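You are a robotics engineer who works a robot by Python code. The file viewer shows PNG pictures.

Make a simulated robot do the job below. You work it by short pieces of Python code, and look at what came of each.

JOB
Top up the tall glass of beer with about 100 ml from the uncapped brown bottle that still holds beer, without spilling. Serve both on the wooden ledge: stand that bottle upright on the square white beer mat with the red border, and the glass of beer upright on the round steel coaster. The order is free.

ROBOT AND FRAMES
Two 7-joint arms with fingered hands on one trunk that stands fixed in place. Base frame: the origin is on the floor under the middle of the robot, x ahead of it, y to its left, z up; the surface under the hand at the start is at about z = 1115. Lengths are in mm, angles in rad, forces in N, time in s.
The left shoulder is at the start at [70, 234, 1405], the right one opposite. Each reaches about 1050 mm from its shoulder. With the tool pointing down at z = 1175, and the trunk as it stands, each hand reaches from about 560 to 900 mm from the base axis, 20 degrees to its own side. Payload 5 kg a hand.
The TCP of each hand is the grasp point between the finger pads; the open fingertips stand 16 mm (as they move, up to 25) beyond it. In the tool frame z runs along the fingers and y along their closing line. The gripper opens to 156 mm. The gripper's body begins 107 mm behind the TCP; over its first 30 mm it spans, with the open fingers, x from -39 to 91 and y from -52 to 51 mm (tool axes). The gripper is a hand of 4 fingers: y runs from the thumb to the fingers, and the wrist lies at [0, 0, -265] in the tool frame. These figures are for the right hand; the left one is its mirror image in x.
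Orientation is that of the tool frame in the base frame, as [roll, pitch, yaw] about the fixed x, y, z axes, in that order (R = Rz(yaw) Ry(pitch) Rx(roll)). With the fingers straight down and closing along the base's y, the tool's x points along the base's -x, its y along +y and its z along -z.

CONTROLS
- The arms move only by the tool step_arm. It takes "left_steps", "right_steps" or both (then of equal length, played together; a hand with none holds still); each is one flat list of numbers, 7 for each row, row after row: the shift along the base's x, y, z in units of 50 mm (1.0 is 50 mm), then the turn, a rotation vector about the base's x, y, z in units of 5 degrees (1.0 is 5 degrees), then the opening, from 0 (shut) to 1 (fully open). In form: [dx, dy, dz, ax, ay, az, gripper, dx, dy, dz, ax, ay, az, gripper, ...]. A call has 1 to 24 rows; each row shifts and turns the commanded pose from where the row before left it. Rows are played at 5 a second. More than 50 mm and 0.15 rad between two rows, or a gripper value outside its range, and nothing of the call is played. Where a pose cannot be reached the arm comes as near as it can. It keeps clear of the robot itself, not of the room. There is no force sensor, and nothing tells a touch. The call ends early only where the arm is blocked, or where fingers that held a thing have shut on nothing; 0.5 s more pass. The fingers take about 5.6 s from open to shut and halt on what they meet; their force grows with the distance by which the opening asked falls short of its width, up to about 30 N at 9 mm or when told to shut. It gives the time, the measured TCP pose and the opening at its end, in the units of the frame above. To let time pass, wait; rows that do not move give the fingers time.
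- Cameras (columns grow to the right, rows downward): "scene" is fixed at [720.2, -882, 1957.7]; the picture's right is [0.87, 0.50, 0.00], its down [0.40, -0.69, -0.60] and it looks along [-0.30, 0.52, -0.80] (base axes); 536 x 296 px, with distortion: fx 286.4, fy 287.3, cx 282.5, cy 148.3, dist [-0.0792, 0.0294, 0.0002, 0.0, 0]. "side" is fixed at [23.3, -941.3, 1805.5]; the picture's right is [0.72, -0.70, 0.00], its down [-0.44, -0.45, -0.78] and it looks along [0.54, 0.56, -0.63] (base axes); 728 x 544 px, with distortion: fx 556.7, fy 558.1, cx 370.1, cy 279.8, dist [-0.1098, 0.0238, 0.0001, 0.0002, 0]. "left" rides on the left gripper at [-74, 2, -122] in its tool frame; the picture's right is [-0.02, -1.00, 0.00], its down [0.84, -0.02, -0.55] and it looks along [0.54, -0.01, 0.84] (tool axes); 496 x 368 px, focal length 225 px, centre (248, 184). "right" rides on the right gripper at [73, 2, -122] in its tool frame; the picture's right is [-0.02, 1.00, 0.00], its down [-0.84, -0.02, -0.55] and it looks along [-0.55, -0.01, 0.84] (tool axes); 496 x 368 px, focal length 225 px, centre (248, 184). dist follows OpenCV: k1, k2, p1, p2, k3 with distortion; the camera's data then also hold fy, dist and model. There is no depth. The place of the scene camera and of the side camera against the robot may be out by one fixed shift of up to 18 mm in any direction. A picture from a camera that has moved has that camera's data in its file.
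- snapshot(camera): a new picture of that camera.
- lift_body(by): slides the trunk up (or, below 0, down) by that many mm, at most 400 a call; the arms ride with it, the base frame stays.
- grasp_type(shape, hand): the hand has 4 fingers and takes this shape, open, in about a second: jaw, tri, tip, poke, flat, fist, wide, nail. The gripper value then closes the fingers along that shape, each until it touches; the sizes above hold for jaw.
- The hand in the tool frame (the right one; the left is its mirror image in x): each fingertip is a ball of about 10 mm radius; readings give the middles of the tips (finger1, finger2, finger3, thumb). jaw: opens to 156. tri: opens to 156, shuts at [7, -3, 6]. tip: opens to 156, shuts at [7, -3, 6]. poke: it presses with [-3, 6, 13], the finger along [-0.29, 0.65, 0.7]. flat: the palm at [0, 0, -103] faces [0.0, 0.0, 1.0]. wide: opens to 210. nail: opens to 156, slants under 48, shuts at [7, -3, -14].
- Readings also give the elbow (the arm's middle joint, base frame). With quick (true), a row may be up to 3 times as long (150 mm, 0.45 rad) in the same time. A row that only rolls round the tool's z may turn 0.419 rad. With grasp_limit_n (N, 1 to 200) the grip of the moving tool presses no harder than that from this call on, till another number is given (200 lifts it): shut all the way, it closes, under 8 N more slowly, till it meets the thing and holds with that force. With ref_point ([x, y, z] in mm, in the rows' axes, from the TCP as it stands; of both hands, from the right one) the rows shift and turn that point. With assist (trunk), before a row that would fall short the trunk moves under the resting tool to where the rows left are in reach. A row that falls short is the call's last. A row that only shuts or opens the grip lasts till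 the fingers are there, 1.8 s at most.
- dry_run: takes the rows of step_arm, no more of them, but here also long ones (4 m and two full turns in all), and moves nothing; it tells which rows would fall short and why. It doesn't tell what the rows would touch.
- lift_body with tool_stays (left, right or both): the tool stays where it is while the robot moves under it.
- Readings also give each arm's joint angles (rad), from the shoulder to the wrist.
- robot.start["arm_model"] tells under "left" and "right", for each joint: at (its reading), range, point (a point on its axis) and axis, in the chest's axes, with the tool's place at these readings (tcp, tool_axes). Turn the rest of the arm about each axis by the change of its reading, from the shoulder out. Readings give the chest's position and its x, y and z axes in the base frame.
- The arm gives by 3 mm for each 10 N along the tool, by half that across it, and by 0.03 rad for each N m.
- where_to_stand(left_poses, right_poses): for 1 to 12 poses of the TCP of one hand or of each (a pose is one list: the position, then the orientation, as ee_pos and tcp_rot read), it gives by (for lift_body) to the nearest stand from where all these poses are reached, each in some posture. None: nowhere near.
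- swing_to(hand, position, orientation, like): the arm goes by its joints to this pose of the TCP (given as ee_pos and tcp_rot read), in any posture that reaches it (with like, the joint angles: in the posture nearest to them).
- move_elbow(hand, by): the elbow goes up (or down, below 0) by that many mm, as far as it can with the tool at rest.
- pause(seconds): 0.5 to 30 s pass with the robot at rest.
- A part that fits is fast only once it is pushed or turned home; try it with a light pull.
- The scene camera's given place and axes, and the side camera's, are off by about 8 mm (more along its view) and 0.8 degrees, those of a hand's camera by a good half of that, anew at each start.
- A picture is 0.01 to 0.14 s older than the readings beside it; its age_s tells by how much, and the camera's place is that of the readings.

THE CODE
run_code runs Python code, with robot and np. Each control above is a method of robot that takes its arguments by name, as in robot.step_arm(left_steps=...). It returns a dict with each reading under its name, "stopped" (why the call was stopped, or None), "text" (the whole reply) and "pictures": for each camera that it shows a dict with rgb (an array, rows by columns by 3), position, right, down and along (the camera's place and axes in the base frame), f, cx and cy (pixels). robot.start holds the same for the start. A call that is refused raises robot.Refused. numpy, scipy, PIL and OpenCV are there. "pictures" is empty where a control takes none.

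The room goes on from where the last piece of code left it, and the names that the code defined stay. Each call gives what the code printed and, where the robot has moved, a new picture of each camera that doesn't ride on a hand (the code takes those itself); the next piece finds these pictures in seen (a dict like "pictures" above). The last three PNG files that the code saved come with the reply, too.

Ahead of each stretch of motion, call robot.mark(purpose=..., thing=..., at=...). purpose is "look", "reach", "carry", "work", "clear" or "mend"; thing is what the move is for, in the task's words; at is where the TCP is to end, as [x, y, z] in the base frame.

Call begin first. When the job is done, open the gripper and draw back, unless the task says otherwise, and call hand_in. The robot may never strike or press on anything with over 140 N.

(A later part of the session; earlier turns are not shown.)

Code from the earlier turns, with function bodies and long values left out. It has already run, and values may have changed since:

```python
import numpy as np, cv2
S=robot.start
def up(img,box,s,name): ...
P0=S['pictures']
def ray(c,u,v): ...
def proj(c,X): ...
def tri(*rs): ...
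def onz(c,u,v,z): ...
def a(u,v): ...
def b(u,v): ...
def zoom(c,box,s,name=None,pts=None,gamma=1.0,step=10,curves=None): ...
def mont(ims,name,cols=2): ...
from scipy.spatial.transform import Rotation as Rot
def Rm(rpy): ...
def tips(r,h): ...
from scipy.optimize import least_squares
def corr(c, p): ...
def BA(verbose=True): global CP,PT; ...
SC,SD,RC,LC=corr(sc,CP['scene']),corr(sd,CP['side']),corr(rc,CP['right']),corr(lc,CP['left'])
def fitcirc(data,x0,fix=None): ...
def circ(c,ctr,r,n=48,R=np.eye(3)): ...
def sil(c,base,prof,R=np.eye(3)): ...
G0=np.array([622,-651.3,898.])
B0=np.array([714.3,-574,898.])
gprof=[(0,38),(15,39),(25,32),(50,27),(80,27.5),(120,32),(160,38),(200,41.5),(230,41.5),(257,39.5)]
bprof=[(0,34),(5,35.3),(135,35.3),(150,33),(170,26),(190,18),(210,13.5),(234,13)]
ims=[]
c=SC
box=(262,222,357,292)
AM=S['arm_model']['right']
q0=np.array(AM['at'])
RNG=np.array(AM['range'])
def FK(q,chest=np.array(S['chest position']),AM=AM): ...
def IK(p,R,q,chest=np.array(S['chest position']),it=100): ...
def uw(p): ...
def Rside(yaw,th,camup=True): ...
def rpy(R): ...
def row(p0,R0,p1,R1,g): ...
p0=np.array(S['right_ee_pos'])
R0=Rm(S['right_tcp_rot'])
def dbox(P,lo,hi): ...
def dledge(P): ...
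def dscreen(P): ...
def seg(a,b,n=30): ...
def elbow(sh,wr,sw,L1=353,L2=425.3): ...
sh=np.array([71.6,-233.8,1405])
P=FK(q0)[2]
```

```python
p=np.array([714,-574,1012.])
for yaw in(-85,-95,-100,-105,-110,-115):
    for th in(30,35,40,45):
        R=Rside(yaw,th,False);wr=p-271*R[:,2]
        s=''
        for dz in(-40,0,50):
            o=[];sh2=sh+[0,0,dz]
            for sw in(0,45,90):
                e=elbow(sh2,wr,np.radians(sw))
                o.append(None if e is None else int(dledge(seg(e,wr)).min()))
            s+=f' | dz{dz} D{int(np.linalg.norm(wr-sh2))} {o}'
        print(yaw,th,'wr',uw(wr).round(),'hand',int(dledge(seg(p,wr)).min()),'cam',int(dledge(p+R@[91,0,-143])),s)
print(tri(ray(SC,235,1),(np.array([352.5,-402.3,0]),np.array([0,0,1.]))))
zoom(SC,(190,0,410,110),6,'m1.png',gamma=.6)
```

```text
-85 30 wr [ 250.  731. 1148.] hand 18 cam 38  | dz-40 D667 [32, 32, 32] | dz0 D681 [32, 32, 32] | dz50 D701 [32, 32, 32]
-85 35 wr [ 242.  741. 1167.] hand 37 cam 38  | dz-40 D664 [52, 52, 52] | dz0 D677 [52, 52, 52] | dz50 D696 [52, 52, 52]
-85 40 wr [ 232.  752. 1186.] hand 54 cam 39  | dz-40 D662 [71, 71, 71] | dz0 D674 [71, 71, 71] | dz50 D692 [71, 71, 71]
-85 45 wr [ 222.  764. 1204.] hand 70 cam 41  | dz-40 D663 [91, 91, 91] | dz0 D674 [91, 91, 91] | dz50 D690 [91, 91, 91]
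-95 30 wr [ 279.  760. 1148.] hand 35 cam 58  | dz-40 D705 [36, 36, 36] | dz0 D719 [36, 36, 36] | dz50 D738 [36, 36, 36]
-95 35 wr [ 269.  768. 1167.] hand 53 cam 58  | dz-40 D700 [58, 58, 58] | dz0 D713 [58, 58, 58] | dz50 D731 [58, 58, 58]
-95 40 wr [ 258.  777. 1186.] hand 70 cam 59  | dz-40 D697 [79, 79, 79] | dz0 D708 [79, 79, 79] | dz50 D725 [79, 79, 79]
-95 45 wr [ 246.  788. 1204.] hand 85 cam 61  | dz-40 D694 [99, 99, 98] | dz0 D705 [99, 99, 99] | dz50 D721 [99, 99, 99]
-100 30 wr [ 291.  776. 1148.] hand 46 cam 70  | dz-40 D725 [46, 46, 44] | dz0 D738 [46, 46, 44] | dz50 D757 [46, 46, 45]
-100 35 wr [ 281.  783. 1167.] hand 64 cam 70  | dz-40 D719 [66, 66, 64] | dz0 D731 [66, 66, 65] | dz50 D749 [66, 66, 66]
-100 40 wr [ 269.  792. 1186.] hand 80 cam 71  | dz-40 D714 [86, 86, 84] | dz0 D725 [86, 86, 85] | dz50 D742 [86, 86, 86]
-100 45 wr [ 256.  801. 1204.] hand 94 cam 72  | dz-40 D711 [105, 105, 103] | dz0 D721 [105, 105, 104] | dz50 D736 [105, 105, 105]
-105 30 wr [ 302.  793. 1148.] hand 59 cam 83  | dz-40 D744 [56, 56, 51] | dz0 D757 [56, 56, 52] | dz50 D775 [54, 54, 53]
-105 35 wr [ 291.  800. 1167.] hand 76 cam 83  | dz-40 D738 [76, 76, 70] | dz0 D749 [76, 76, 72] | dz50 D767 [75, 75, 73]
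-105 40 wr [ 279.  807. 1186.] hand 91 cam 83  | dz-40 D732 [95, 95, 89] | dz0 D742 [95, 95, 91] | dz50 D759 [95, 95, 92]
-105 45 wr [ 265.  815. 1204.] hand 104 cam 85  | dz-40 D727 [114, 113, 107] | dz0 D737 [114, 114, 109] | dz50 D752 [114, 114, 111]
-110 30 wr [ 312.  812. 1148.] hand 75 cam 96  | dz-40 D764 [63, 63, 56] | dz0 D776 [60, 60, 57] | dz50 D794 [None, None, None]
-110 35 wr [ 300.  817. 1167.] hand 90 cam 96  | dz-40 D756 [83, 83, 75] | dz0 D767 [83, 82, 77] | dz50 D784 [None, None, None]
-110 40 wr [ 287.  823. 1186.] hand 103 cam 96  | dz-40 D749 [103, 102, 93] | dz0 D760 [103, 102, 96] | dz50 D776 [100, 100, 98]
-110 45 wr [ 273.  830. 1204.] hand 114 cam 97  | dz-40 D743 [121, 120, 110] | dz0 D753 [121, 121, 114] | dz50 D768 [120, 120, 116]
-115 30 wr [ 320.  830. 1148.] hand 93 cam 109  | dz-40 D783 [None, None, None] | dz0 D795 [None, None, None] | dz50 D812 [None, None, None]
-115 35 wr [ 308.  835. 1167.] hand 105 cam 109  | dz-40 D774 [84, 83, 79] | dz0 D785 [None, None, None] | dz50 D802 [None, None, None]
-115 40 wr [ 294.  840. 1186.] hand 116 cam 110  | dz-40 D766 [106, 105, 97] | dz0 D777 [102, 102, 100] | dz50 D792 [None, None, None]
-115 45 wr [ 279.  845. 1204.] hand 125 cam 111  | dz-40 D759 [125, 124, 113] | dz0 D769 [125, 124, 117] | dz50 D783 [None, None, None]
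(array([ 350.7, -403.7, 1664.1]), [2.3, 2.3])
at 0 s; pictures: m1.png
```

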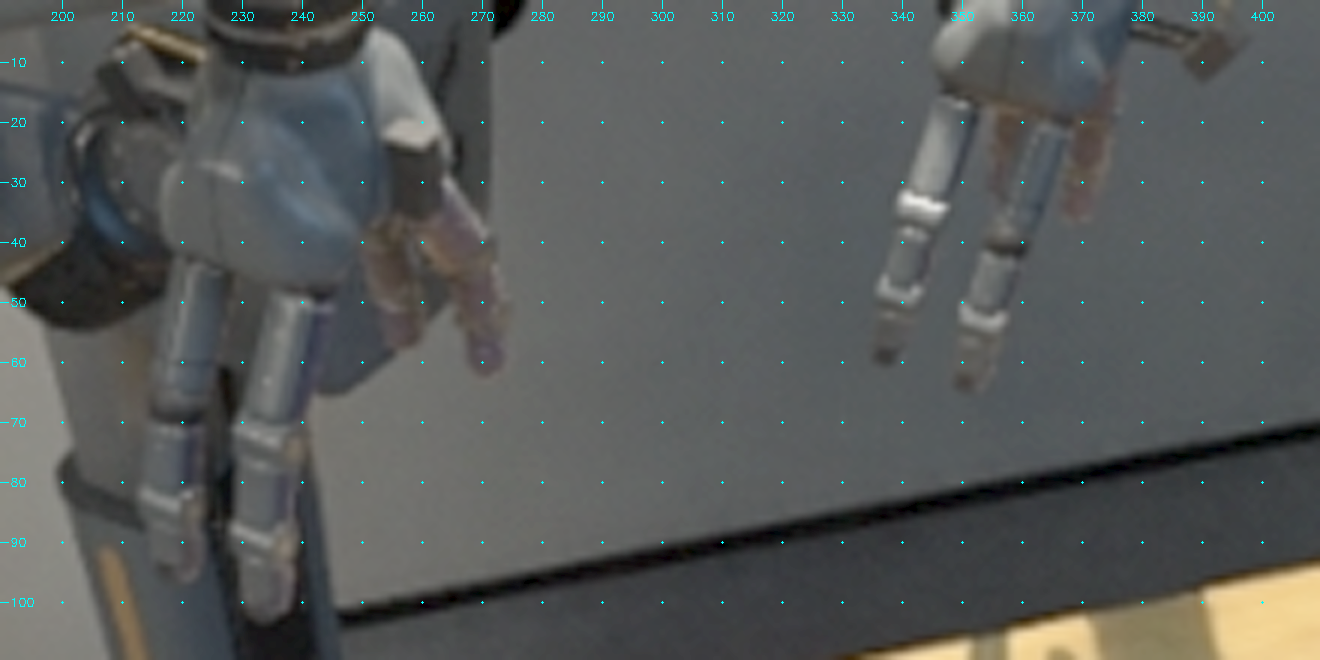

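```python
from scipy.interpolate import CubicSpline, PchipInterpolator
from scipy.spatial.transform import RotationSpline
G0=np.array([622,-651.3,901.]);B0=np.array([714,-574.3,901.])
gprof=[(0,38),(12,40),(22,32),(47,27),(77,27),(117,31),(157,37),(197,41),(227,41.5),(254,40)]
bprof=[(0,34),(5,35),(130,35),(147,32.5),(167,26),(187,18),(207,13.5),(231,13)]
def handpts(p,R,op):
    L=[]
    y=op/2+10
    for x in(-22,22):
        for s in(-1,1):
            for z,yy in((6,y),(-8,y),(-20,y),(-38,max(y,(y+68)/2)),(-55,max(68,y-12)),(-80,56),(-100,44)): L.append((x,s*yy,z,12))
    for x in(-17,17):
        for yy in(-28,0,28):
            for z in(-128,-150): L.append((x,yy,z,26))
    L+=[(75,0,-125,22),(50,0,-135,14),(0,0,-185,38),(0,0,-220,42),(0,0,-265,52)]
    L=np.array(L,float);return p+L[:,:3]@R.T,L[:,3]
def drev(P,base,prof,R=np.eye(3)):
    prof=np.array(prof,float);Q=(P-base)@R;r=np.hypot(Q[:,0],Q[:,1]);h=Q[:,2]
    hs=np.linspace(prof[0,0],prof[-1,0],120);rs=np.interp(hs,*prof.T)
    return np.sqrt(np.maximum(r[:,None]-rs,0)**2+(h[:,None]-hs)**2).min(1)
LH=np.r_[handpts(np.array(S['left_ee_pos']),Rm(S['left_tcp_rot'])@np.diag([-1,1,1]),156)[0]]
def check(path,q,chest=np.array(S['chest position']),things=None,every=2):
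    things=things or {}
    for i,(p,R,g) in enumerate(path):
        q,e=IK(p,R,q,chest);P=FK(q,chest)[2]
        H,r=handpts(p,R,g*156 if g>.2 else 70)
        A=np.r_[H,seg(P[3],P[5],12),seg(P[1],P[3],10)];ra=np.r_[r,np.linspace(62,48,12),[65]*10]
        if i%every==0 or i==len(path)-1:
            print(i,p.round(),'q',q.round(2),'err%.3f'%e,'el',uw(P[3]).round(),'ledge',int((dledge(A)-ra).min()),'scr',int((dscreen(A)-ra).min()),'LH',int((np.linalg.norm(A[:,None]-LH,axis=2).min(1)-ra).min()-25),{k:int((drev(A,*v)-ra).min()) for k,v in things.items()})
    return q
def ease(n): t=np.arange(1,n+1)/n;return t-np.sin(2*np.pi*t)/(2*np.pi)
def ease2(n,a=.25):
    t=(np.arange(n)+.5)/n;v=np.sin(np.pi/2*np.clip(np.minimum(t,1-t)/a,0,1))**1.5;return np.cumsum(v)/v.sum()
def bez(C,s):
    C=[np.array(c,float) for c in C]
    while len(C)>1: C=[(1-s)*a+s*b for a,b in zip(C,C[1:])]
    return C[0]
def slerp(Ra,Rb,s): return Rot.from_rotvec(s*Rot.from_matrix(Rb@Ra.T).as_rotvec()).as_matrix()@Ra
def rows(p,R,path):
    o=[]
    for p1,R1,g in path: o+=row(p,R,p1,R1,float(g));p,R=p1,R1
    a=np.array(o).reshape(-1,7);print('rows',len(a),'max mm',(np.linalg.norm(a[:,:3],axis=1)*50).max().round(1),'max deg',(np.linalg.norm(a[:,3:6],axis=1)*5).max().round(1))
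    return [float(x) for x in o]
THB=39;RB=Rside(-105,THB,False);hB=np.array([np.cos(np.radians(-105)),np.sin(np.radians(-105)),0])
pB=B0+[0,0,108]+7*RB[:,2]
preB=pB-65*hB+[0,0,125]
path1=[(bez([p0,preB+[10,35,190],preB],s),slerp(R0,RB,s),1-.25*s) for s in ease2(24)]
TH={'glass':(G0,gprof),'bottle':(B0,bprof)}
q=check(path1,q0,things=TH)
path2=[(bez([preB,pB-35*hB+[0,0,45],pB],s),RB,.75-.07*s) for s in ease2(9)]
q=check(path2,q,things=TH);qB=q
r1=rows(p0,R0,path1)
print(robot.dry_run(right_steps=r1)['text'])
# pour
def Rtilt(az,t): a=np.radians(az);return Rot.from_rotvec(np.radians(t)*np.array([-np.sin(a),np.cos(a),0])).as_matrix()
mouth_t=RB.T@(B0+[0,0,231]-pB);print(mouth_t)
for yw in(-105,-85):
    pp=[]
    for s in np.linspace(0,1,12):
        R=Rtilt(-140,96*s)@Rside(-105+(yw+105)*s,THB,False);m=bez([B0+[0,0,231],B0+[0,0,380],G0+[10,8,254+30]],s)
        pp.append((m-R@mouth_t,R,0))
    check(pp,qB,things={'glass':TH['glass']},every=3)
```

```text
0 [ 354. -403. 1472.] q [ 0.65  2.22 -0.17  1.92 -0.86  1.87  1.76] err0.000 el [-386.  344. 1591.] ledge 285 scr 466 LH 182 {'glass': 389, 'bottle': 461}
2 [ 383. -409. 1460.] q [ 0.56  2.24 -0.14  1.9  -0.9   1.8   1.81] err0.000 el [-373.  353. 1603.] ledge 285 scr 463 LH 170 {'glass': 368, 'bottle': 438}
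4 [ 444. -422. 1434.] q [ 0.37  2.28 -0.08  1.85 -0.95  1.65  1.93] err0.000 el [-340.  370. 1628.] ledge 285 scr 462 LH 163 {'glass': 325, 'bottle': 390}
6 [ 511. -437. 1400.] q [ 0.13  2.36 -0.01  1.77 -1.    1.48  2.12] err0.000 el [-291.  391. 1655.] ledge 250 scr 467 LH 167 {'glass': 278, 'bottle': 335}
8 [ 569. -451. 1365.] q [-0.08  2.45  0.04  1.69 -1.04  1.35  2.32] err0.000 el [-233.  412. 1674.] ledge 209 scr 475 LH 184 {'glass': 237, 'bottle': 269}
10 [ 619. -464. 1329.] q [-0.28  2.55  0.08  1.59 -1.07  1.26  2.55] err0.000 el [-173.  434. 1677.] ledge 170 scr 484 LH 166 {'glass': 199, 'bottle': 215}
12 [ 659. -477. 1292.] q [-0.5   2.55  0.21  1.46 -1.22  1.29  2.81] err0.000 el [-131.  471. 1649.] ledge 144 scr 494 LH 148 {'glass': 164, 'bottle': 171}
14 [ 690. -488. 1254.] q [-0.71  2.55  0.34  1.32 -1.35  1.36  2.98] err0.060 el [ -95.  502. 1610.] ledge 131 scr 501 LH 145 {'glass': 132, 'bottle': 135}
16 [ 713. -498. 1216.] q [-0.92  2.55  0.49  1.17 -1.49  1.45  2.98] err0.261 el [ -64.  528. 1563.] ledge 98 scr 504 LH 146 {'glass': 105, 'bottle': 106}
18 [ 726. -507. 1177.] q [-1.13  2.52  0.84  1.01 -1.8   1.64  2.98] err0.429 el [ -47.  545. 1513.] ledge 71 scr 496 LH 141 {'glass': 88, 'bottle': 78}
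20 [ 730. -514. 1145.] q [-1.13  2.55  0.77  0.9  -1.75  1.63  2.98] err0.562 el [ -39.  544. 1513.] ledge 55 scr 501 LH 159 {'glass': 85, 'bottle': 59}
22 [ 729. -517. 1131.] q [-1.13  2.55  0.74  0.86 -1.73  1.63  2.98] err0.629 el [ -40.  544. 1512.] ledge 48 scr 500 LH 169 {'glass': 86, 'bottle': 55}
23 [ 729. -517. 1130.] q [-1.13  2.55  0.73  0.86 -1.72  1.63  2.98] err0.633 el [ -40.  544. 1512.] ledge 48 scr 500 LH 170 {'glass': 86, 'bottle': 55}
0 [ 729. -518. 1125.] q [-1.13  2.55  0.71  0.86 -1.71  1.61  2.98] err0.636 el [ -40.  544. 1511.] ledge 46 scr 499 LH 172 {'glass': 84, 'bottle': 54}
2 [ 725. -534. 1087.] q [-1.13  2.55  0.56  0.85 -1.59  1.5   2.98] err0.655 el [ -43.  546. 1508.] ledge 47 scr 493 LH 191 {'glass': 68, 'bottle': 41}
4 [ 720. -551. 1050.] q [-1.13  2.55  0.38  0.85 -1.43  1.36  2.98] err0.667 el [ -47.  548. 1504.] ledge 44 scr 478 LH 210 {'glass': 53, 'bottle': 24}
6 [ 715. -570. 1018.] q [-1.13  2.55  0.2   0.85 -1.27  1.23  2.98] err0.677 el [ -52.  550. 1501.] ledge 42 scr 462 LH 226 {'glass': 38, 'bottle': 17}
8 [ 713. -580. 1005.] q [-1.13  2.55  0.07  0.87 -1.14  1.14  2.98] err0.679 el [ -56.  551. 1500.] ledge 36 scr 454 LH 236 {'glass': 31, 'bottle': 16}
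rows 24 max mm 39.1 max deg 6.1
right hand would fall short: row 16, 17, 18, 19, 20, 21, 22, 23 (row 16: joint 1, 7 at its end (1 is at the shoulder); short by 22.0 mm and 0.105 rad; another posture of the arm reaches the last pose; with assist the robot looks for a place from which the rows are in reach)
right fingertips at the last pose, as now bent (base frame): [[816.0, -530.0, 1110.0], [809.0, -557.0, 1144.0], [641.0, -512.0, 1144.0], [648.0, -485.0, 1110.0]]
[-9.55889533e+01 -4.65950761e-14 -8.44064081e+01]
0 [ 713. -580. 1005.] q [-1.13  2.55  0.05  0.87 -1.12  1.13  2.98] err0.679 el [ -57.  551. 1499.] ledge 36 scr 463 LH 237 {'glass': 34}
3 [ 750. -548. 1079.] q [-1.    2.55 -0.5   1.53  0.03  0.49  2.98] err1.148 el [ -85.  543. 1534.] ledge 25 scr 321 LH 263 {'glass': 39}
6 [ 767. -534. 1140.] q [-0.78  2.55 -0.4   1.5   0.09  0.37  2.98] err0.536 el [-105.  520. 1585.] ledge 85 scr 421 LH 266 {'glass': 98}
9 [ 756. -543. 1182.] q [-0.5   2.36 -0.27  1.6   0.01  0.19  2.9 ] err0.000 el [-192.  498. 1602.] ledge 104 scr 450 LH 305 {'glass': 87}
11 [ 731. -564. 1194.] q [-0.15  1.9  -0.39  1.66 -0.09  0.15  2.7 ] err0.000 el [-320.  486. 1502.] ledge 100 scr 333 LH 358 {'glass': 60}
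0 [ 713. -580. 1005.] q [-1.13  2.55  0.05  0.87 -1.12  1.13  2.98] err0.679 el [ -57.  551. 1499.] ledge 36 scr 463 LH 237 {'glass': 34}
3 [ 750. -548. 1079.] q [-0.98  2.55 -0.5   1.61  0.06  0.39  2.98] err1.225 el [ -86.  542. 1538.] ledge 4 scr 317 LH 252 {'glass': 61}
6 [ 768. -534. 1141.] q [-0.75  2.55 -0.39  1.6   0.05  0.15  2.98] err0.553 el [-109.  515. 1592.] ledge 81 scr 421 LH 248 {'glass': 90}
9 [ 757. -544. 1183.] q [-0.46  2.25 -0.26  1.71 -0.23 -0.12  2.86] err0.000 el [-225.  500. 1583.] ledge 91 scr 419 LH 295 {'glass': 76}
11 [ 732. -565. 1195.] q [ 0.19  1.73 -0.66  1.71 -0.65 -0.14  2.87] err0.000 el [-349.  477. 1446.] ledge 91 scr 292 LH 339 {'glass': 50}
at 0 s; pictures: scene, side
```

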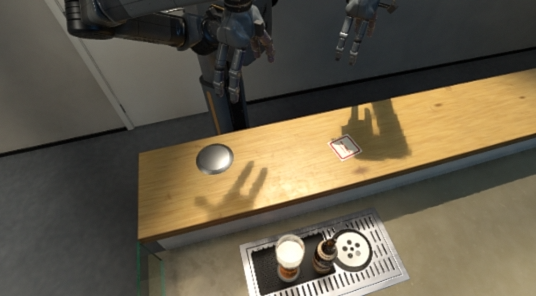

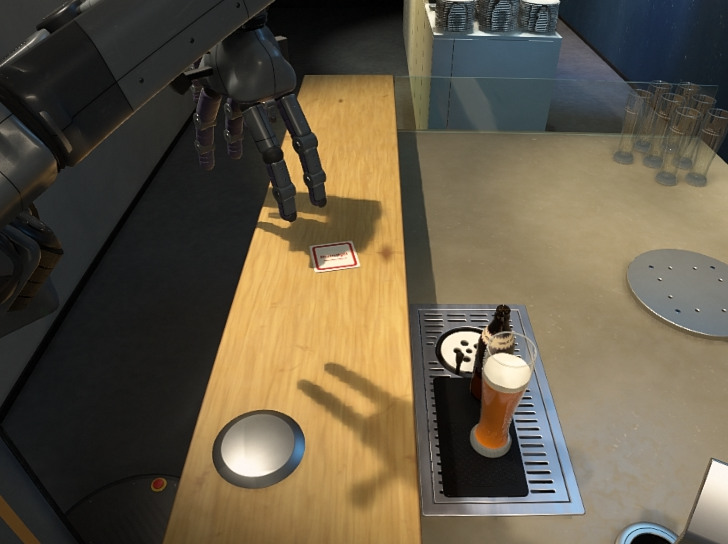

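```python
CH=np.array(S['chest position'])
def swivel(q,chest=CH):
    P=FK(q,chest)[2];n=P[5]-P[1];n/=np.linalg.norm(n);upv=np.array([0,0,1.])-n*n[2];upv/=np.linalg.norm(upv);out=np.cross(n,upv);e=P[3]-P[1]
    return np.degrees(np.arctan2(e@out,e@upv))
def wrap(a): return (a+np.pi)%(2*np.pi)-np.pi
def IKsw(p,R,sw,seed=(1.2,.7,-1,1.0)):
    s=FK(q0)[2][1];wr=p-265*R[:,2];e=elbow(s,wr,np.radians(sw))
    if e is None: return []
    f=lambda x:(lambda P:np.r_[P[3]-e,P[5]-wr])(FK(np.r_[x,0,0,0])[2])
    a=wrap(least_squares(f,seed).x)
    g=lambda x:(FK(np.r_[a,x])[1]-R).ravel()
    w=wrap(least_squares(g,[.3,1,.3]).x)
    w2=wrap(np.array([w[0]+np.pi,-w[1],w[2]+np.pi]))
    return sorted([np.r_[a,w],np.r_[a,w2]],key=lambda q:-q[5])
def marg(q): return np.minimum(q-RNG[:,0],RNG[:,1]-q).min()
MAT=np.array([619,-221.3,1116.]);COA=np.array([234,-490.5,1122.])
def show(nm,p,R,sws=(45,90,130)):
    for sw in sws:
        print(nm,sw,' || '.join(f'{q.round(2)} m{marg(q):.2f}' for q in IKsw(p,R,sw)))
np.set_printoptions(linewidth=200,suppress=True)
for cu in(True,False):
    print('--- camup',cu)
    R=Rside(-105,38,cu);mt=R.T@(B0+[0,0,231]-pB)
    show('grasp',pB,R,(45,90))
    for yw in(-105,-80):
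        R2=Rtilt(-140,94)@Rside(yw,38,cu);show(f'pour{yw}',G0+[10,8,284]-R2@mt,R2,(45,90))
    for yw in(-45,0): show(f'mat{yw}',MAT+[0,0,105],Rside(yw,38,cu),(90,130))
    show('glass',G0+[0,0,150],Rside(35,25,cu),(45,90))
    for yw in(10,45): show(f'coaster{yw}',COA+[0,0,150],Rside(yw,25,cu),(90,130))
```

```text
--- camup True
grasp 45 [ 1.56  0.46 -2.7   0.72 -1.5   1.29  0.61] m-0.13 || [ 1.56  0.46 -2.7   0.72  1.64 -1.29 -2.53] m-0.13
grasp 90 [ 1.24  0.59 -1.81  0.72 -2.25  1.55  0.6 ] m0.46 || [ 1.24  0.59 -1.81  0.72  0.89 -1.55 -2.54] m0.46
pour-105 45 [-0.32  2.15 -0.41  1.67  0.85  0.22 -1.18] m0.42 || [-0.32  2.15 -0.41  1.67 -2.29 -0.22  1.96] m0.42
pour-105 90 [ 2.63  1.62 -2.87  1.67 -1.63  0.41  0.76] m-0.30 || [ 2.63  1.62 -2.87  1.67  1.52 -0.41 -2.39] m-0.30
pour-80 45 [-0.33  2.11 -0.45  1.84  2.3   0.51 -2.93] m0.07 || [-0.33  2.11 -0.45  1.84 -0.84 -0.51  0.21] m0.46
pour-80 90 [ 2.38  1.71 -2.74  1.84  3.13  0.32  1.89] m-0.27 || [ 2.38  1.71 -2.74  1.84 -0.01 -0.32 -1.25] m-0.17
mat-45 90 [ 1.57  0.85 -1.79  2.16 -2.48  1.86  0.49] m0.14 || [ 1.57  0.85 -1.79  2.16  0.66 -1.86 -2.65] m0.14
mat-45 130 [ 0.74  0.6  -0.97  2.16 -3.13  2.16 -0.04] m-0.27 || [ 0.74  0.6  -0.97  2.16  0.01 -2.16  3.1 ] m-0.15
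mat0 90 [ 1.62  1.38 -1.89  2.44 -2.68  1.07 -0.17] m0.07 || [ 1.62  1.38 -1.89  2.44  0.46 -1.07  2.97] m0.03
mat0 130 [ 0.22  0.87 -0.44  2.44 -2.87  1.42 -0.69] m-0.01 || [ 0.22  0.87 -0.44  2.44  0.27 -1.42  2.45] m0.07
glass 45 [ 2.08  1.37 -3.12  1.07  0.62  1.1   2.45] m-0.55 || [ 2.08  1.37 -3.12  1.07 -2.52 -1.1  -0.69] m-0.55
glass 90 [-0.18  1.29 -0.22  1.07 -0.29  0.97  2.84] m0.16 || [-0.18  1.29 -0.22  1.07  2.86 -0.97 -0.3 ] m0.01
coaster10 90 [ 1.56 -2.98 -1.86  2.53 -0.65  0.91 -3.03] m-2.58 || [ 1.56 -2.98 -1.86  2.53  2.49 -0.91  0.12] m-2.58
coaster10 130 [-0.9   0.03 -1.24 -2.19  2.22  1.66 -2.49] m-2.23 || [-0.9   0.03 -1.24 -2.19 -0.92 -1.66  0.65] m-2.23
coaster45 90 [ 1.57  2.82 -1.79  2.17 -0.54  1.36  3.04] m-0.26 || [ 1.57  2.82 -1.79  2.17  2.6  -1.36 -0.11] m-0.26
coaster45 130 [-0.88  0.29  1.37  2.17 -0.98  1.67 -2.77] m0.23 || [-0.88  0.29  1.37  2.17  2.16 -1.67  0.37] m0.27
--- camup False
grasp 45 [ 1.56  0.46 -2.7   0.72 -1.5   1.29 -2.53] m-0.13 || [ 1.56  0.46 -2.7   0.72  1.64 -1.29  0.61] m-0.13
grasp 90 [ 1.24  0.59 -1.81  0.72 -2.25  1.55 -2.54] m0.46 || [ 1.24  0.59 -1.81  0.72  0.89 -1.55  0.6 ] m0.46
pour-105 45 [-0.32  2.15 -0.41  1.67  0.85  0.22  1.96] m0.42 || [-0.32  2.15 -0.41  1.67 -2.29 -0.22 -1.18] m0.42
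pour-105 90 [ 2.63  1.62 -2.87  1.67 -1.63  0.41 -2.39] m-0.30 || [ 2.63  1.62 -2.87  1.67  1.52 -0.41  0.75] m-0.30
pour-80 45 [-0.33  2.11 -0.45  1.84  2.3   0.51  0.21] m0.46 || [-0.33  2.11 -0.45  1.84 -0.84 -0.51 -2.93] m0.07
pour-80 90 [ 2.38  1.71 -2.74  1.84  3.13  0.32 -1.25] m-0.27 || [ 2.38  1.71 -2.74  1.84 -0.01 -0.32  1.89] m-0.17
mat-45 90 [ 1.57  0.85 -1.79  2.16 -2.48  1.86 -2.65] m0.14 || [ 1.57  0.85 -1.79  2.16  0.66 -1.86  0.49] m0.14
mat-45 130 [ 0.74  0.6  -0.97  2.16 -3.13  2.15  3.1 ] m-0.27 || [ 0.74  0.6  -0.97  2.16  0.01 -2.15 -0.04] m-0.15
mat0 90 [ 1.62  1.38 -1.89  2.44 -2.68  1.07  2.97] m0.03 || [ 1.62  1.38 -1.89  2.44  0.46 -1.07 -0.17] m0.07
mat0 130 [ 0.22  0.87 -0.44  2.44 -2.87  1.42  2.45] m-0.01 || [ 0.22  0.87 -0.44  2.44  0.27 -1.42 -0.69] m0.07
glass 45 [ 2.08  1.37 -3.12  1.07  0.62  1.1  -0.69] m-0.55 || [ 2.08  1.37 -3.12  1.07 -2.52 -1.1   2.45] m-0.55
glass 90 [-0.18  1.29 -0.22  1.07 -0.29  0.97 -0.3 ] m0.97 || [-0.18  1.29 -0.22  1.07  2.86 -0.97  2.84] m0.01
coaster10 90 [ 1.56 -2.98 -1.86  2.53 -0.65  0.91  0.12] m-2.58 || [ 1.56 -2.98 -1.86  2.53  2.49 -0.91 -3.03] m-2.58
coaster10 130 [-0.9   0.03 -1.24 -2.19  2.22  1.66  0.65] m-2.23 || [-0.9   0.03 -1.24 -2.19 -0.92 -1.66 -2.49] m-2.23
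coaster45 90 [ 1.57  2.82 -1.79  2.17 -0.54  1.36 -0.11] m-0.26 || [ 1.57  2.82 -1.79  2.17  2.6  -1.36  3.04] m-0.26
coaster45 130 [-0.88  0.29  1.37  2.17 -0.98  1.67  0.37] m0.27 || [-0.88  0.29  1.37  2.17  2.16 -1.67 -2.77] m0.23
at 0 s; pictures: none, as the robot has not moved
```

```python
_t,RZ,PZ,AZ=FK(np.zeros(7));print(AZ.round(3),(PZ-PZ[1]).round(1),RZ.round(3))
def rv(a,t): return Rot.from_rotvec(a*t).as_matrix()
SH0=PZ[1];e0=PZ[3]-PZ[1];f0=PZ[5]-PZ[3]
q4s=np.linspace(0.16,2.9,400);Ds=np.array([np.linalg.norm(e0+rv(AZ[3],t)@f0) for t in q4s]);print(Ds[[0,5,10,20]])
for nm,tq,R in(('down',[1.3,.5,-1.8,.8,.89,-1.5,.6],RB),('up',[1.3,.5,-1.8,.8,-2.25,1.5,.6],Rside(-105,THB,True))):
    q1,e=IK(preB+[0,0,100],R,tq);print(nm,q1.round(2),e)
    for s in np.linspace(0,1,9):
        t,Rt,P,A=FK(q0+(q1-q0)*s);a=preB+[0,0,100]
        print('  ',t.round(),int(np.linalg.norm(seg(p0,a,100)-t,axis=1).min()),Rt[:,2].round(2),P[3].round())
```

```text
[[ 0. -1.  0.]
 [-1.  0. -0.]
 [ 0. -0. -1.]
 [ 0. -1.  0.]
 [ 0. -0. -1.]
 [ 0. -1.  0.]
 [ 0. -0. -1.]] [[   0.    76.6   -0. ]
 [   0.     0.     0. ]
 [   0.1   -0.1 -105.5]
 [  32.9   -0.1 -351.5]
 [   0.2   -0.1 -486.7]
 [   0.2  -68.  -774.1]
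 [   0.3  -68.  -829.1]] [[-0.  1.  0.]
 [ 1.  0. -0.]
 [-0.  0. -1.]]
[779.8466165  779.80396733 779.5351237  778.31925487]
down [ 1.64  0.68 -1.82  1.16  1.01 -1.99  0.63] 0.0006323709228549005
   [ 354. -402. 1474.] 2 [ 0. -0. -1.] [ -29. -516. 1592.]
   [ 485. -367. 1511.] 118 [ 0.42  0.49 -0.76] [  -8. -554. 1531.]
   [ 605. -397. 1591.] 240 [ 0.72  0.65 -0.26] [  30. -577. 1474.]
   [ 716. -493. 1624.] 325 [0.9  0.41 0.13] [  81. -586. 1427.]
   [ 813. -593. 1561.] 339 [0.99 0.01 0.15] [ 141. -580. 1393.]
   [ 874. -638. 1427.] 273 [ 0.93 -0.33 -0.14] [ 205. -559. 1376.]
   [ 875. -621. 1290.] 188 [ 0.68 -0.53 -0.51] [ 267. -526. 1375.]
   [ 817. -573. 1213.] 105 [ 0.27 -0.65 -0.71] [ 322. -482. 1390.]
   [ 730. -517. 1230.] 0 [-0.2  -0.75 -0.63] [ 364. -431. 1418.]
up [ 1.72  0.63 -1.78  0.85 -2.23  1.92  0.31] 1.9557537318736073e-06
   [ 354. -402. 1474.] 2 [ 0. -0. -1.] [ -29. -516. 1592.]
   [ 391. -477. 1435.] 60 [ 0.05  0.1  -0.99] [  -8. -555. 1529.]
   [ 434. -527. 1369.] 99 [ 0.04  0.16 -0.99] [  32. -578. 1471.]
   [ 483. -546. 1293.] 119 [-0.03  0.18 -0.98] [  86. -586. 1424.]
   [ 533. -541. 1221.] 129 [-0.12  0.12 -0.99] [ 150. -578. 1393.]
   [ 582. -526. 1168.] 135 [-0.21 -0.01 -0.98] [ 216. -555. 1381.]
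   [ 629. -514. 1145.] 125 [-0.26 -0.23 -0.94] [ 279. -519. 1387.]
   [ 679. -512. 1162.] 84 [-0.26 -0.49 -0.83] [ 333. -471. 1410.]
   [ 729. -517. 1230.] 0 [-0.2  -0.75 -0.63] [ 372. -416. 1445.]
at 0 s; pictures: none, as the robot has not moved
```

```python
PA=np.array(AM['point']);AA=np.array(AM['axis']);AA/=np.linalg.norm(AA,axis=1)[:,None]
KK=[np.array([[0,-a[2],a[1]],[a[2],0,-a[0]],[-a[1],a[0],0]]) for a in AA];K2=[k@k for k in KK];I3=np.eye(3)
TA=Rot.from_matrix(np.array(AM['tool_axes']).T).as_matrix();TP=np.array(AM['tcp'])
def FK(q,chest=CH):
    R=I3;t=np.array(chest,float);P=np.empty((7,3));A=np.empty((7,3))
    for i in range(7):
        P[i]=R@PA[i]+t;A[i]=R@AA[i];d=q[i]-q0[i]
        R=R@(I3+np.sin(d)*KK[i]+(1-np.cos(d))*K2[i]);t=P[i]-R@PA[i]
    return R@TP+t,R@TA,P,A
def IKs(p,R,sw,q,chest=CH,it=60):
    q=np.array(q,float);s=PA[1]+chest;n=p-265*R[:,2]-s;n/=np.linalg.norm(n)
    upv=np.array([0,0,1.])-n*n[2];upv/=np.linalg.norm(upv);out=np.cross(n,upv);sw=np.radians(sw)
    m=-np.sin(sw)*upv+np.cos(sw)*out
    for _ in range(it):
        t,Rt,P,A=FK(q,chest)
        e=np.r_[(p-t)/300,Rot.from_matrix(R@Rt.T).as_rotvec(),-(P[3]-s)@m/200]
        if np.linalg.norm(e)<3e-4:break
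        Je=np.cross(A,P[3]-P)@m/200;Je[3:]=0
        J=np.r_[np.cross(A,t-P).T/300,A.T,Je[None]]
        dq=J.T@np.linalg.solve(J@J.T+3e-4*np.eye(7),e);q+=dq*min(1,.3/np.abs(dq).max())
    return q,np.linalg.norm(e)
def armpts(q,chest=CH):
    t,R,P,A=FK(q,chest);fe=P[5]-68*A[5]
    return np.r_[seg(P[4],fe,12),seg(P[3],P[4],4),seg(P[1],P[3],8),seg(fe,P[5],3)],np.r_[np.linspace(55,48,12),[62]*4,[62]*8,[48]*3]
for br,seed in(('pos',[1.24,.59,-1.81,.72,-2.25,1.55,-2.54]),('neg',[1.24,.59,-1.81,.72,.89,-1.55,.6])):
  for yaw in(-90,-95,-100,-105,-110,-120,-130):
    for th in(35,40,45):
        R=Rside(yaw,th,False);p=B0+[0,0,112]+5*R[:,2];H,r=handpts(p,R,105)
        s=f'{br} {yaw} {th} hand {int((dledge(H)-r).min())}'
        for dz in(-80,-40,0,60):
            ch=CH+[0,0,dz];q,e=IKs(p,R,70,seed,ch,40);A,ra=armpts(q,ch)
            s+=f' | dz{dz} '+(f'q4 {q[3]:.2f} arm {int((dledge(A)-ra).min())} m{marg(q):.2f}' if e<1e-3 else '--')
        print(s)
```

```text
pos -90 35 hand -1 | dz-80 q4 1.10 arm 2 m0.22 | dz-40 q4 1.05 arm 2 m0.24 | dz0 q4 0.98 arm 2 m0.26 | dz60 q4 0.84 arm 2 m0.28
pos -90 40 hand 18 | dz-80 q4 1.10 arm 22 m0.19 | dz-40 q4 1.05 arm 22 m0.22 | dz0 q4 0.99 arm 22 m0.23 | dz60 q4 0.86 arm 22 m0.25
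pos -90 45 hand 36 | dz-80 q4 1.09 arm 42 m0.16 | dz-40 q4 1.04 arm 42 m0.18 | dz0 q4 0.99 arm 42 m0.20 | dz60 q4 0.87 arm 42 m0.21
pos -95 35 hand 4 | dz-80 q4 1.00 arm 8 m0.24 | dz-40 q4 0.94 arm 8 m0.26 | dz0 q4 0.87 arm 8 m0.27 | dz60 q4 0.71 arm 8 m0.28
pos -95 40 hand 24 | dz-80 q4 1.00 arm 28 m0.21 | dz-40 q4 0.95 arm 28 m0.24 | dz0 q4 0.88 arm 28 m0.25 | dz60 q4 0.74 arm 28 m0.26
pos -95 45 hand 43 | dz-80 q4 1.00 arm 47 m0.19 | dz-40 q4 0.96 arm 47 m0.21 | dz0 q4 0.89 arm 47 m0.22 | dz60 q4 0.76 arm 47 m0.23
pos -100 35 hand 13 | dz-80 q4 0.89 arm 17 m0.25 | dz-40 q4 0.83 arm 17 m0.26 | dz0 q4 0.74 arm 17 m0.27 | dz60 q4 0.56 arm 17 m0.26
pos -100 40 hand 32 | dz-80 q4 0.90 arm 36 m0.23 | dz-40 q4 0.85 arm 36 m0.25 | dz0 q4 0.77 arm 36 m0.26 | dz60 q4 0.61 arm 36 m0.25
pos -100 45 hand 50 | dz-80 q4 0.91 arm 54 m0.21 | dz-40 q4 0.86 arm 54 m0.23 | dz0 q4 0.79 arm 54 m0.24 | dz60 q4 0.64 arm 54 m0.23
pos -105 35 hand 25 | dz-80 q4 0.77 arm 29 m0.25 | dz-40 q4 0.69 arm 29 m0.26 | dz0 q4 0.59 arm 29 m0.26 | dz60 q4 0.35 arm 29 m0.14
pos -105 40 hand 42 | dz-80 q4 0.79 arm 46 m0.24 | dz-40 q4 0.72 arm 46 m0.26 | dz0 q4 0.64 arm 46 m0.26 | dz60 q4 0.43 arm 46 m0.23
pos -105 45 hand 59 | dz-80 q4 0.81 arm 63 m0.23 | dz-40 q4 0.75 arm 63 m0.24 | dz0 q4 0.67 arm 63 m0.25 | dz60 q4 0.50 arm 63 m0.23
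pos -110 35 hand 39 | dz-80 q4 0.62 arm 43 m0.24 | dz-40 q4 0.53 arm 43 m0.24 | dz0 q4 0.40 arm 43 m0.22 | dz60 --
pos -110 40 hand 54 | dz-80 q4 0.66 arm 58 m0.24 | dz-40 q4 0.58 arm 58 m0.25 | dz0 q4 0.47 arm 58 m0.24 | dz60 q4 0.25 arm 58 m-0.47
pos -110 45 hand 68 | dz-80 q4 0.69 arm 73 m0.24 | dz-40 q4 0.62 arm 73 m0.25 | dz0 q4 0.53 arm 73 m0.25 | dz60 q4 0.30 arm 73 m0.18
pos -120 35 hand 70 | dz-80 q4 0.26 arm 50 m-0.66 | dz-40 -- | dz0 -- | dz60 --
pos -120 40 hand 76 | dz-80 q4 0.29 arm 77 m0.17 | dz-40 q4 0.24 arm 73 m-0.77 | dz0 -- | dz60 --
pos -120 45 hand 77 | dz-80 q4 0.37 arm 95 m0.22 | dz-40 q4 0.27 arm 96 m0.19 | dz0 q4 0.24 arm 92 m-1.05 | dz60 --
pos -130 35 hand 83 | dz-80 -- | dz-40 -- | dz0 -- | dz60 --
pos -130 40 hand 83 | dz-80 -- | dz-40 -- | dz0 -- | dz60 --
pos -130 45 hand 83 | dz-80 -- | dz-40 -- | dz0 -- | dz60 --
neg -90 35 hand -1 | dz-80 q4 1.38 arm -44 m0.38 | dz-40 q4 1.32 arm -43 m0.42 | dz0 q4 1.25 arm -42 m0.46 | dz60 q4 1.10 arm -41 m0.50
neg -90 40 hand 18 | dz-80 q4 1.39 arm -24 m0.42 | dz-40 q4 1.34 arm -23 m0.45 | dz0 q4 1.27 arm -22 m0.47 | dz60 q4 1.14 arm -21 m0.51
neg -90 45 hand 36 | dz-80 q4 1.40 arm -5 m0.42 | dz-40 q4 1.35 arm -4 m0.45 | dz0 q4 1.29 arm -4 m0.48 | dz60 q4 1.17 arm -3 m0.51
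neg -95 35 hand 4 | dz-80 q4 1.29 arm -43 m0.34 | dz-40 q4 1.23 arm -42 m0.38 | dz0 q4 1.15 arm -41 m0.43 | dz60 q4 1.00 arm -41 m0.50
neg -95 40 hand 24 | dz-80 q4 1.31 arm -23 m0.38 | dz-40 q4 1.25 arm -22 m0.42 | dz0 q4 1.18 arm -22 m0.47 | dz60 q4 1.04 arm -21 m0.52
neg -95 45 hand 43 | dz-80 q4 1.32 arm -4 m0.43 | dz-40 q4 1.27 arm -3 m0.47 | dz0 q4 1.21 arm -3 m0.50 | dz60 q4 1.08 arm -2 m0.53
neg -100 35 hand 13 | dz-80 q4 1.19 arm -42 m0.30 | dz-40 q4 1.13 arm -42 m0.35 | dz0 q4 1.04 arm -41 m0.39 | dz60 q4 0.87 arm -41 m0.48
neg -100 40 hand 32 | dz-80 q4 1.22 arm -22 m0.34 | dz-40 q4 1.16 arm -21 m0.39 | dz0 q4 1.09 arm -21 m0.43 | dz60 q4 0.93 arm -21 m0.52
neg -100 45 hand 50 | dz-80 q4 1.24 arm -3 m0.39 | dz-40 q4 1.19 arm -2 m0.43 | dz0 q4 1.12 arm -2 m0.48 | dz60 q4 0.98 arm -2 m0.54
neg -105 35 hand 25 | dz-80 q4 1.08 arm -38 m0.27 | dz-40 q4 1.01 arm -38 m0.32 | dz0 q4 0.91 arm -38 m0.37 | dz60 q4 0.69 arm -38 m0.47
neg -105 40 hand 42 | dz-80 q4 1.12 arm -18 m0.31 | dz-40 q4 1.06 arm -18 m0.35 | dz0 q4 0.97 arm -18 m0.40 | dz60 q4 0.78 arm -18 m0.49
neg -105 45 hand 59 | dz-80 q4 1.15 arm 1 m0.35 | dz-40 q4 1.09 arm 1 m0.39 | dz0 q4 1.02 arm 1 m0.44 | dz60 q4 0.86 arm 1 m0.53
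neg -110 35 hand 39 | dz-80 q4 0.95 arm -27 m0.24 | dz-40 q4 0.87 arm -26 m0.29 | dz0 q4 0.75 arm -26 m0.35 | dz60 --
neg -110 40 hand 54 | dz-80 q4 1.00 arm -9 m0.28 | dz-40 q4 0.93 arm -9 m0.33 | dz0 q4 0.83 arm -9 m0.38 | dz60 q4 0.57 arm -8 m0.48
neg -110 45 hand 68 | dz-80 q4 1.04 arm 9 m0.32 | dz-40 q4 0.98 arm 9 m0.36 | dz0 q4 0.90 arm 9 m0.41 | dz60 q4 0.70 arm 8 m0.51
neg -120 35 hand 70 | dz-80 q4 0.55 arm -12 m0.22 | dz-40 -- | dz0 -- | dz60 --
neg -120 40 hand 76 | dz-80 q4 0.68 arm 7 m0.23 | dz-40 q4 0.53 arm 7 m0.30 | dz0 -- | dz60 --
neg -120 45 hand 77 | dz-80 q4 0.78 arm 25 m0.26 | dz-40 q4 0.68 arm 26 m0.31 | dz0 q4 0.49 arm 26 m0.39 | dz60 --
neg -130 35 hand 83 | dz-80 -- | dz-40 -- | dz0 -- | dz60 --
neg -130 40 hand 83 | dz-80 -- | dz-40 -- | dz0 -- | dz60 --
neg -130 45 hand 83 | dz-80 -- | dz-40 -- | dz0 -- | dz60 --
at 0 s; pictures: none, as the robot has not moved
```

```python
MID=RNG.mean(1);HALF=(RNG[:,1]-RNG[:,0])/2
def IK(p,R,q,chest=CH,it=60,k=.03):
    q=np.array(q,float)
    for j in range(it):
        t,Rt,P,A=FK(q,chest)
        e=np.r_[(p-t)/300,Rot.from_matrix(R@Rt.T).as_rotvec()]
        if np.linalg.norm(e)<3e-4 and j>1:break
        J=np.r_[np.cross(A,t-P).T/300,A.T];Jp=J.T@np.linalg.inv(J@J.T+1e-3*np.eye(6))
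        dq=Jp@e
        if j<2: dq+=(np.eye(7)-Jp@J)@(-k*5*((q-MID)/HALF)**7)
        q=np.clip(q+dq*min(1,.2/np.abs(dq).max()),RNG[:,0]+.02,RNG[:,1]-.02)
    return q,np.linalg.norm(e)
def smin(q):
    t,Rt,P,A=FK(q);return np.linalg.svd(np.r_[np.cross(A,t-P).T/300,A.T])[1][-1]
THB=39;RB=Rside(-105,THB,True);pB=B0+[0,0,112]+5*RB[:,2];mouth_t=RB.T@(B0+[0,0,231]-pB);print(mouth_t)
qB,e=IKs(pB,RB,85,[1.24,.59,-1.81,.72,-2.25,1.55,.6]);print(qB.round(2),e)
def los(c,X,A,ra):
    L=seg(X,c['position'],80);return int((np.linalg.norm(A[:,None]-L,axis=2).min(1)-ra).min())
for az in(-180,-160,-140,-120,-100):
  for ro in(-60,-35,0,35,60):
    q=qB;mm=9;sm=9;em=0;cl=999;trav=0
    for s in np.linspace(0,1,20):
        R=Rtilt(az,95*s)@Rside(-105+(az+ro+105)*s,THB,True);m=bez([B0+[0,0,231],B0+[0,0,380],G0+[10,8,254+30]],s);p=m-R@mouth_t
        qn,e=IK(p,R,q);trav+=np.abs(qn-q).max();q=qn;mm=min(mm,marg(q));sm=min(sm,smin(q));em=max(em,e)
        A,ra=armpts(q);H,r=handpts(p,R,70);A=np.r_[A,H];ra=np.r_[ra,r];cl=min(cl,(dledge(A)-ra).min())
    print(az,ro,q.round(2),f'marg {mm:.2f} smin {sm:.2f} err {em:.3f} trav {trav:.1f} ledge {cl:.0f} sw {swivel(q):.0f} los',los(SD,G0+[0,0,215],A,ra),los(SC,G0+[0,0,215],A,ra),los(SD,m,A,ra),los(SC,m,A,ra))
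```

```text
[ 92.48036941  -0.         -79.88912653]
[ 1.24  0.61 -1.34  0.67 -2.61  1.68  0.34] 1.837161924110055e-06
-180 -60 [ 1.19  0.83  1.29  0.05 -2.84  1.61  0.89] marg 0.02 smin 0.02 err 0.319 trav 3.9 ledge 39 sw 123 los -24 -4 7 13
-180 -35 [ 0.73  1.04 -0.23  0.73 -1.35  1.29  1.05] marg 0.02 smin 0.01 err 0.076 trav 2.9 ledge 39 sw 132 los -36 -15 -3 -17
-180 0 [ 1.24  1.43 -1.28  1.2  -1.37  0.78  1.24] marg 0.31 smin 0.20 err 0.000 trav 1.6 ledge 39 sw 92 los 22 -1 -10 -18
-180 35 [ 1.53  1.43 -1.56  1.5  -2.3   0.85  1.74] marg 0.31 smin 0.23 err 0.000 trav 1.5 ledge 39 sw 85 los 63 36 17 19
-180 60 [ 1.62  1.35 -1.75  1.62 -2.83  1.06  1.96] marg 0.04 smin 0.23 err 0.000 trav 1.7 ledge 39 sw 79 los 64 49 24 25
-160 -60 [ 1.22  0.81  1.56  0.07 -2.84  1.9   0.74] marg 0.02 smin 0.02 err 0.628 trav 3.6 ledge 39 sw 143 los -33 -10 11 13
-160 -35 [ 1.17  0.96 -0.81  0.33 -1.09  1.57  0.68] marg 0.30 smin 0.10 err 0.000 trav 1.5 ledge 39 sw 130 los -29 -15 -27 -18
-160 0 [ 1.1   1.39 -1.14  1.14 -1.09  0.92  0.75] marg 0.31 smin 0.23 err 0.000 trav 1.5 ledge 39 sw 95 los 6 3 -28 -17
-160 35 [ 1.34  1.53 -1.42  1.53 -1.91  0.58  1.21] marg 0.31 smin 0.23 err 0.000 trav 1.4 ledge 39 sw 86 los 55 37 10 18
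-160 60 [ 1.39  1.52 -1.52  1.75 -2.79  0.69  1.77] marg 0.07 smin 0.23 err 0.000 trav 1.6 ledge 39 sw 81 los 54 45 20 25
-140 -60 [ 1.29  0.71  1.69  0.25 -2.84  1.99  0.71] marg 0.02 smin 0.00 err 1.062 trav 3.6 ledge 39 sw -145 los -45 -7 -9 12
-140 -35 [ 1.48  0.8  -2.55  0.12  0.54  1.84  0.31] marg 0.02 smin 0.01 err 0.372 trav 3.3 ledge 39 sw 164 los 30 -17 -15 -8
-140 0 [ 1.05  1.33 -1.05  1.04 -0.98  1.16  0.38] marg 0.31 smin 0.23 err 0.000 trav 1.6 ledge 39 sw 100 los -1 8 -37 -9
-140 35 [ 1.15  1.61 -1.35  1.52 -1.16  0.46  0.32] marg 0.31 smin 0.18 err 0.000 trav 1.6 ledge 39 sw 85 los 31 31 1 17
-140 60 [ 1.28  1.66 -1.46  1.73 -2.37  0.22  1.25] marg 0.31 smin 0.09 err 0.000 trav 2.0 ledge 39 sw 79 los 42 40 12 25
-120 -60 [ 1.36  0.76  1.9   0.25 -2.84  1.99  0.69] marg 0.02 smin 0.01 err 1.605 trav 3.9 ledge 39 sw -131 los -43 3 -9 13
-120 -35 [ 1.29  0.66  1.    0.25 -2.84  1.99  0.18] marg 0.02 smin 0.01 err 0.555 trav 3.3 ledge 39 sw 177 los 22 -8 -23 -2
-120 0 [ 1.1   1.26 -1.06  0.92 -0.95  1.43  0.08] marg 0.31 smin 0.23 err 0.000 trav 1.7 ledge 39 sw 103 los -3 2 -39 -6
-120 35 [ 1.04  1.64 -1.32  1.5  -0.62  0.64 -0.37] marg 0.31 smin 0.23 err 0.000 trav 2.0 ledge 39 sw 84 los -2 24 -8 14
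-120 60 [ 1.67  1.76 -2.07  1.81  0.16  0.17 -1.5 ] marg 0.31 smin 0.10 err 0.000 trav 3.1 ledge 39 sw 84 los 30 33 3 24
-100 -60 [ 1.31  0.95  2.4   0.05 -2.84  1.95  0.77] marg 0.02 smin 0.00 err 2.410 trav 4.4 ledge 39 sw -170 los -13 14 26 14
-100 -35 [ 1.33  0.65  0.94  0.25 -2.84  1.99 -0.05] marg 0.02 smin 0.01 err 0.830 trav 3.4 ledge 39 sw 176 los 45 -25 0 -7
-100 0 [ 1.21  1.18 -1.17  0.79 -0.96  1.7  -0.21] marg 0.30 smin 0.23 err 0.000 trav 1.7 ledge 39 sw 104 los 3 -15 -31 -18
-100 35 [ 1.    1.6  -1.28  1.37 -0.5   1.   -0.71] marg 0.31 smin 0.23 err 0.000 trav 2.1 ledge 39 sw 85 los -34 15 -37 11
-100 60 [ 1.14  1.73 -1.62  1.64  0.1   0.66 -1.5 ] marg 0.31 smin 0.23 err 0.000 trav 2.8 ledge 39 sw 76 los 8 25 -6 22
at 0 s; pictures: none, as the robot has not moved
```

```python
def check(path,q,chest=CH,things=None,every=2):
    things=things or {}
    for i,(p,R,g) in enumerate(path):
        q,e=IK(p,R,q,chest)
        H,r=handpts(p,R,g*156 if g>.2 else 70);A,ra=armpts(q,chest);A=np.r_[H,A];ra=np.r_[r,ra]
        if i%every==0 or i==len(path)-1:
            print(i,p.round(),'q',q.round(2),'err%.3f'%e,'sw',int(swivel(q,chest)),'ledge',int((dledge(A)-ra).min()),'scr',int((dscreen(A)-ra).min()),'LH',int((np.linalg.norm(A[:,None]-LH,axis=2).min(1)-ra).min()-25),{k:int((drev(A,*v)-ra).min()) for k,v in things.items()})
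    return q
preB=pB-60*hB+[0,0,95]
path1=[(bez([p0,preB+[10,35,220],preB],s),slerp(R0,RB,s),1-.25*s) for s in ease2(24)]
q=check(path1,q0,things=TH,every=3)
print(robot.dry_run(right_steps=rows(p0,R0,path1))['text'])
for tp,th,sw in (([700,-500,1260],55,80),([700,-500,1270],60,90),([660,-480,1300],65,85),([720,-510,1250],50,75)):
    R=Rside(-105,th,True);q1,e=IKs(np.array(tp,float),R,sw,qB);print(tp,q1.round(2),round(e,4))
    for s in np.linspace(0,1,9)[1:]:
        t,Rt,P,A=FK(q0+(q1-q0)*s);H,r=handpts(t,Rt,156)
        print('  ',t.round(),int(np.linalg.norm(seg(p0,np.array(tp),100)-t,axis=1).min()),Rt[:,2].round(2),int((dledge(H)-r).min()),int((drev(H,G0,gprof)-r).min()))
```

```text
0 [ 354. -403. 1472.] q [ 0.64  2.25 -0.18  1.92 -0.85  1.86  1.73] err0.000 sw 71 ledge 288 scr 466 LH 182 {'glass': 389, 'bottle': 460}
3 [ 411. -415. 1449.] q [ 0.37  2.29 -0.07  1.81 -0.87  1.78  1.6 ] err0.000 sw 62 ledge 288 scr 468 LH 166 {'glass': 338, 'bottle': 402}
6 [ 511. -438. 1400.] q [-0.12  2.37  0.13  1.56 -0.92  1.72  1.36] err0.000 sw 52 ledge 254 scr 490 LH 169 {'glass': 257, 'bottle': 298}
9 [ 595. -460. 1345.] q [-0.51  2.47  0.28  1.29 -1.    1.7   1.13] err0.000 sw 46 ledge 193 scr 516 LH 200 {'glass': 198, 'bottle': 211}
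12 [ 659. -479. 1287.] q [-0.84  2.55  0.45  1.03 -1.16  1.72  0.91] err0.000 sw 45 ledge 132 scr 532 LH 216 {'glass': 158, 'bottle': 142}
15 [ 702. -496. 1225.] q [-1.13  2.55  0.76  0.83 -1.5   1.77  0.71] err0.044 sw 53 ledge 76 scr 503 LH 210 {'glass': 134, 'bottle': 91}
18 [ 725. -511. 1159.] q [-1.13  2.55  0.64  0.78 -1.51  1.64  0.57] err0.333 sw 48 ledge 52 scr 500 LH 219 {'glass': 103, 'bottle': 58}
21 [ 729. -519. 1112.] q [-1.13  2.55  0.58  0.81 -1.55  1.55  0.52] err0.461 sw 44 ledge 42 scr 498 LH 219 {'glass': 84, 'bottle': 52}
23 [ 729. -520. 1105.] q [-1.13  2.55  0.57  0.82 -1.55  1.54  0.51] err0.476 sw 44 ledge 41 scr 498 LH 219 {'glass': 82, 'bottle': 52}
rows 24 max mm 39.1 max deg 4.7
right hand would fall short: row 17, 18, 19, 20, 21, 23 (row 17: joint 1, 2 at its end (1 is at the shoulder); short by 22.0 mm and 0.07 rad; another posture of the arm reaches the last pose; with assist the robot looks for a place from which the rows are in reach)
right fingertips at the last pose, as now bent (base frame): [[640.0, -515.0, 1119.0], [647.0, -488.0, 1085.0], [815.0, -533.0, 1085.0], [808.0, -560.0, 1119.0]]
[700, -500, 1260] [ 1.84  0.81 -1.77  1.03 -1.99  1.91  0.34] 0.0
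   [ 384. -467. 1442.] 53 [ 0.05  0.1  -0.99] 299 322
   [ 421. -510. 1390.] 88 [ 0.06  0.18 -0.98] 240 242
   [ 466. -528. 1330.] 103 [ 0.02  0.21 -0.98] 180 160
   [ 515. -524. 1273.] 105 [-0.04  0.18 -0.98] 139 93
   [ 564. -509. 1230.] 101 [-0.11  0.09 -0.99] 109 50
   [ 612. -495. 1208.] 90 [-0.16 -0.08 -0.98] 79 59
   [ 657. -492. 1215.] 60 [-0.18 -0.3  -0.94] 77 109
   [ 700. -500. 1260.] 0 [-0.15 -0.55 -0.82] 117 148
[700, -500, 1270] [ 1.73  0.85 -1.51  1.03 -2.08  1.97  0.29] 0.0
   [ 383. -467. 1449.] 54 [ 0.06  0.08 -0.99] 307 328
   [ 419. -515. 1405.] 91 [ 0.08  0.14 -0.99] 259 258
   [ 462. -540. 1352.] 108 [ 0.05  0.16 -0.99] 207 184
   [ 511. -544. 1300.] 109 [ 0.    0.14 -0.99] 173 120
   [ 561. -534. 1260.] 99 [-0.06  0.06 -1.  ] 134 78
   [ 610. -519. 1237.] 81 [-0.11 -0.07 -0.99] 105 70
   [ 657. -507. 1238.] 50 [-0.14 -0.26 -0.96] 99 114
   [ 700. -500. 1270.] 0 [-0.13 -0.48 -0.87] 128 153
[660, -480, 1300] [ 1.94  0.95 -1.75  1.2  -1.83  1.95  0.39] 0.0
   [ 376. -459. 1447.] 49 [ 0.05  0.1  -0.99] 304 331
   [ 406. -497. 1404.] 82 [ 0.06  0.18 -0.98] 255 264
   [ 445. -512. 1356.] 95 [ 0.04  0.22 -0.97] 204 195
   [ 490. -509. 1312.] 95 [-0.01  0.21 -0.98] 165 140
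   [ 536. -495. 1279.] 86 [-0.06  0.14 -0.99] 148 103
   [ 581. -480. 1262.] 72 [-0.11  0.01 -0.99] 136 101
   [ 623. -474. 1267.] 46 [-0.12 -0.18 -0.98] 132 134
   [ 660. -480. 1300.] 0 [-0.11 -0.41 -0.91] 158 187
[720, -510, 1250] [ 1.83  0.72 -1.84  0.91 -2.02  1.88  0.32] 0.0
   [ 388. -471. 1439.] 56 [ 0.06  0.12 -0.99] 295 315
   [ 429. -516. 1381.] 91 [ 0.06  0.2  -0.98] 230 228
   [ 478. -532. 1313.] 107 [ 0.01  0.23 -0.97] 163 138
   [ 530. -526. 1249.] 113 [-0.07  0.2  -0.98] 123 65
   [ 580. -509. 1201.] 116 [-0.15  0.09 -0.99] 81 23
   [ 627. -497. 1179.] 108 [-0.2  -0.1  -0.97] 50 53
   [ 674. -497. 1191.] 74 [-0.21 -0.35 -0.91] 53 109
   [ 720. -510. 1250.] 0 [-0.17 -0.62 -0.77] 112 135
at 0 s; pictures: scene, side
```

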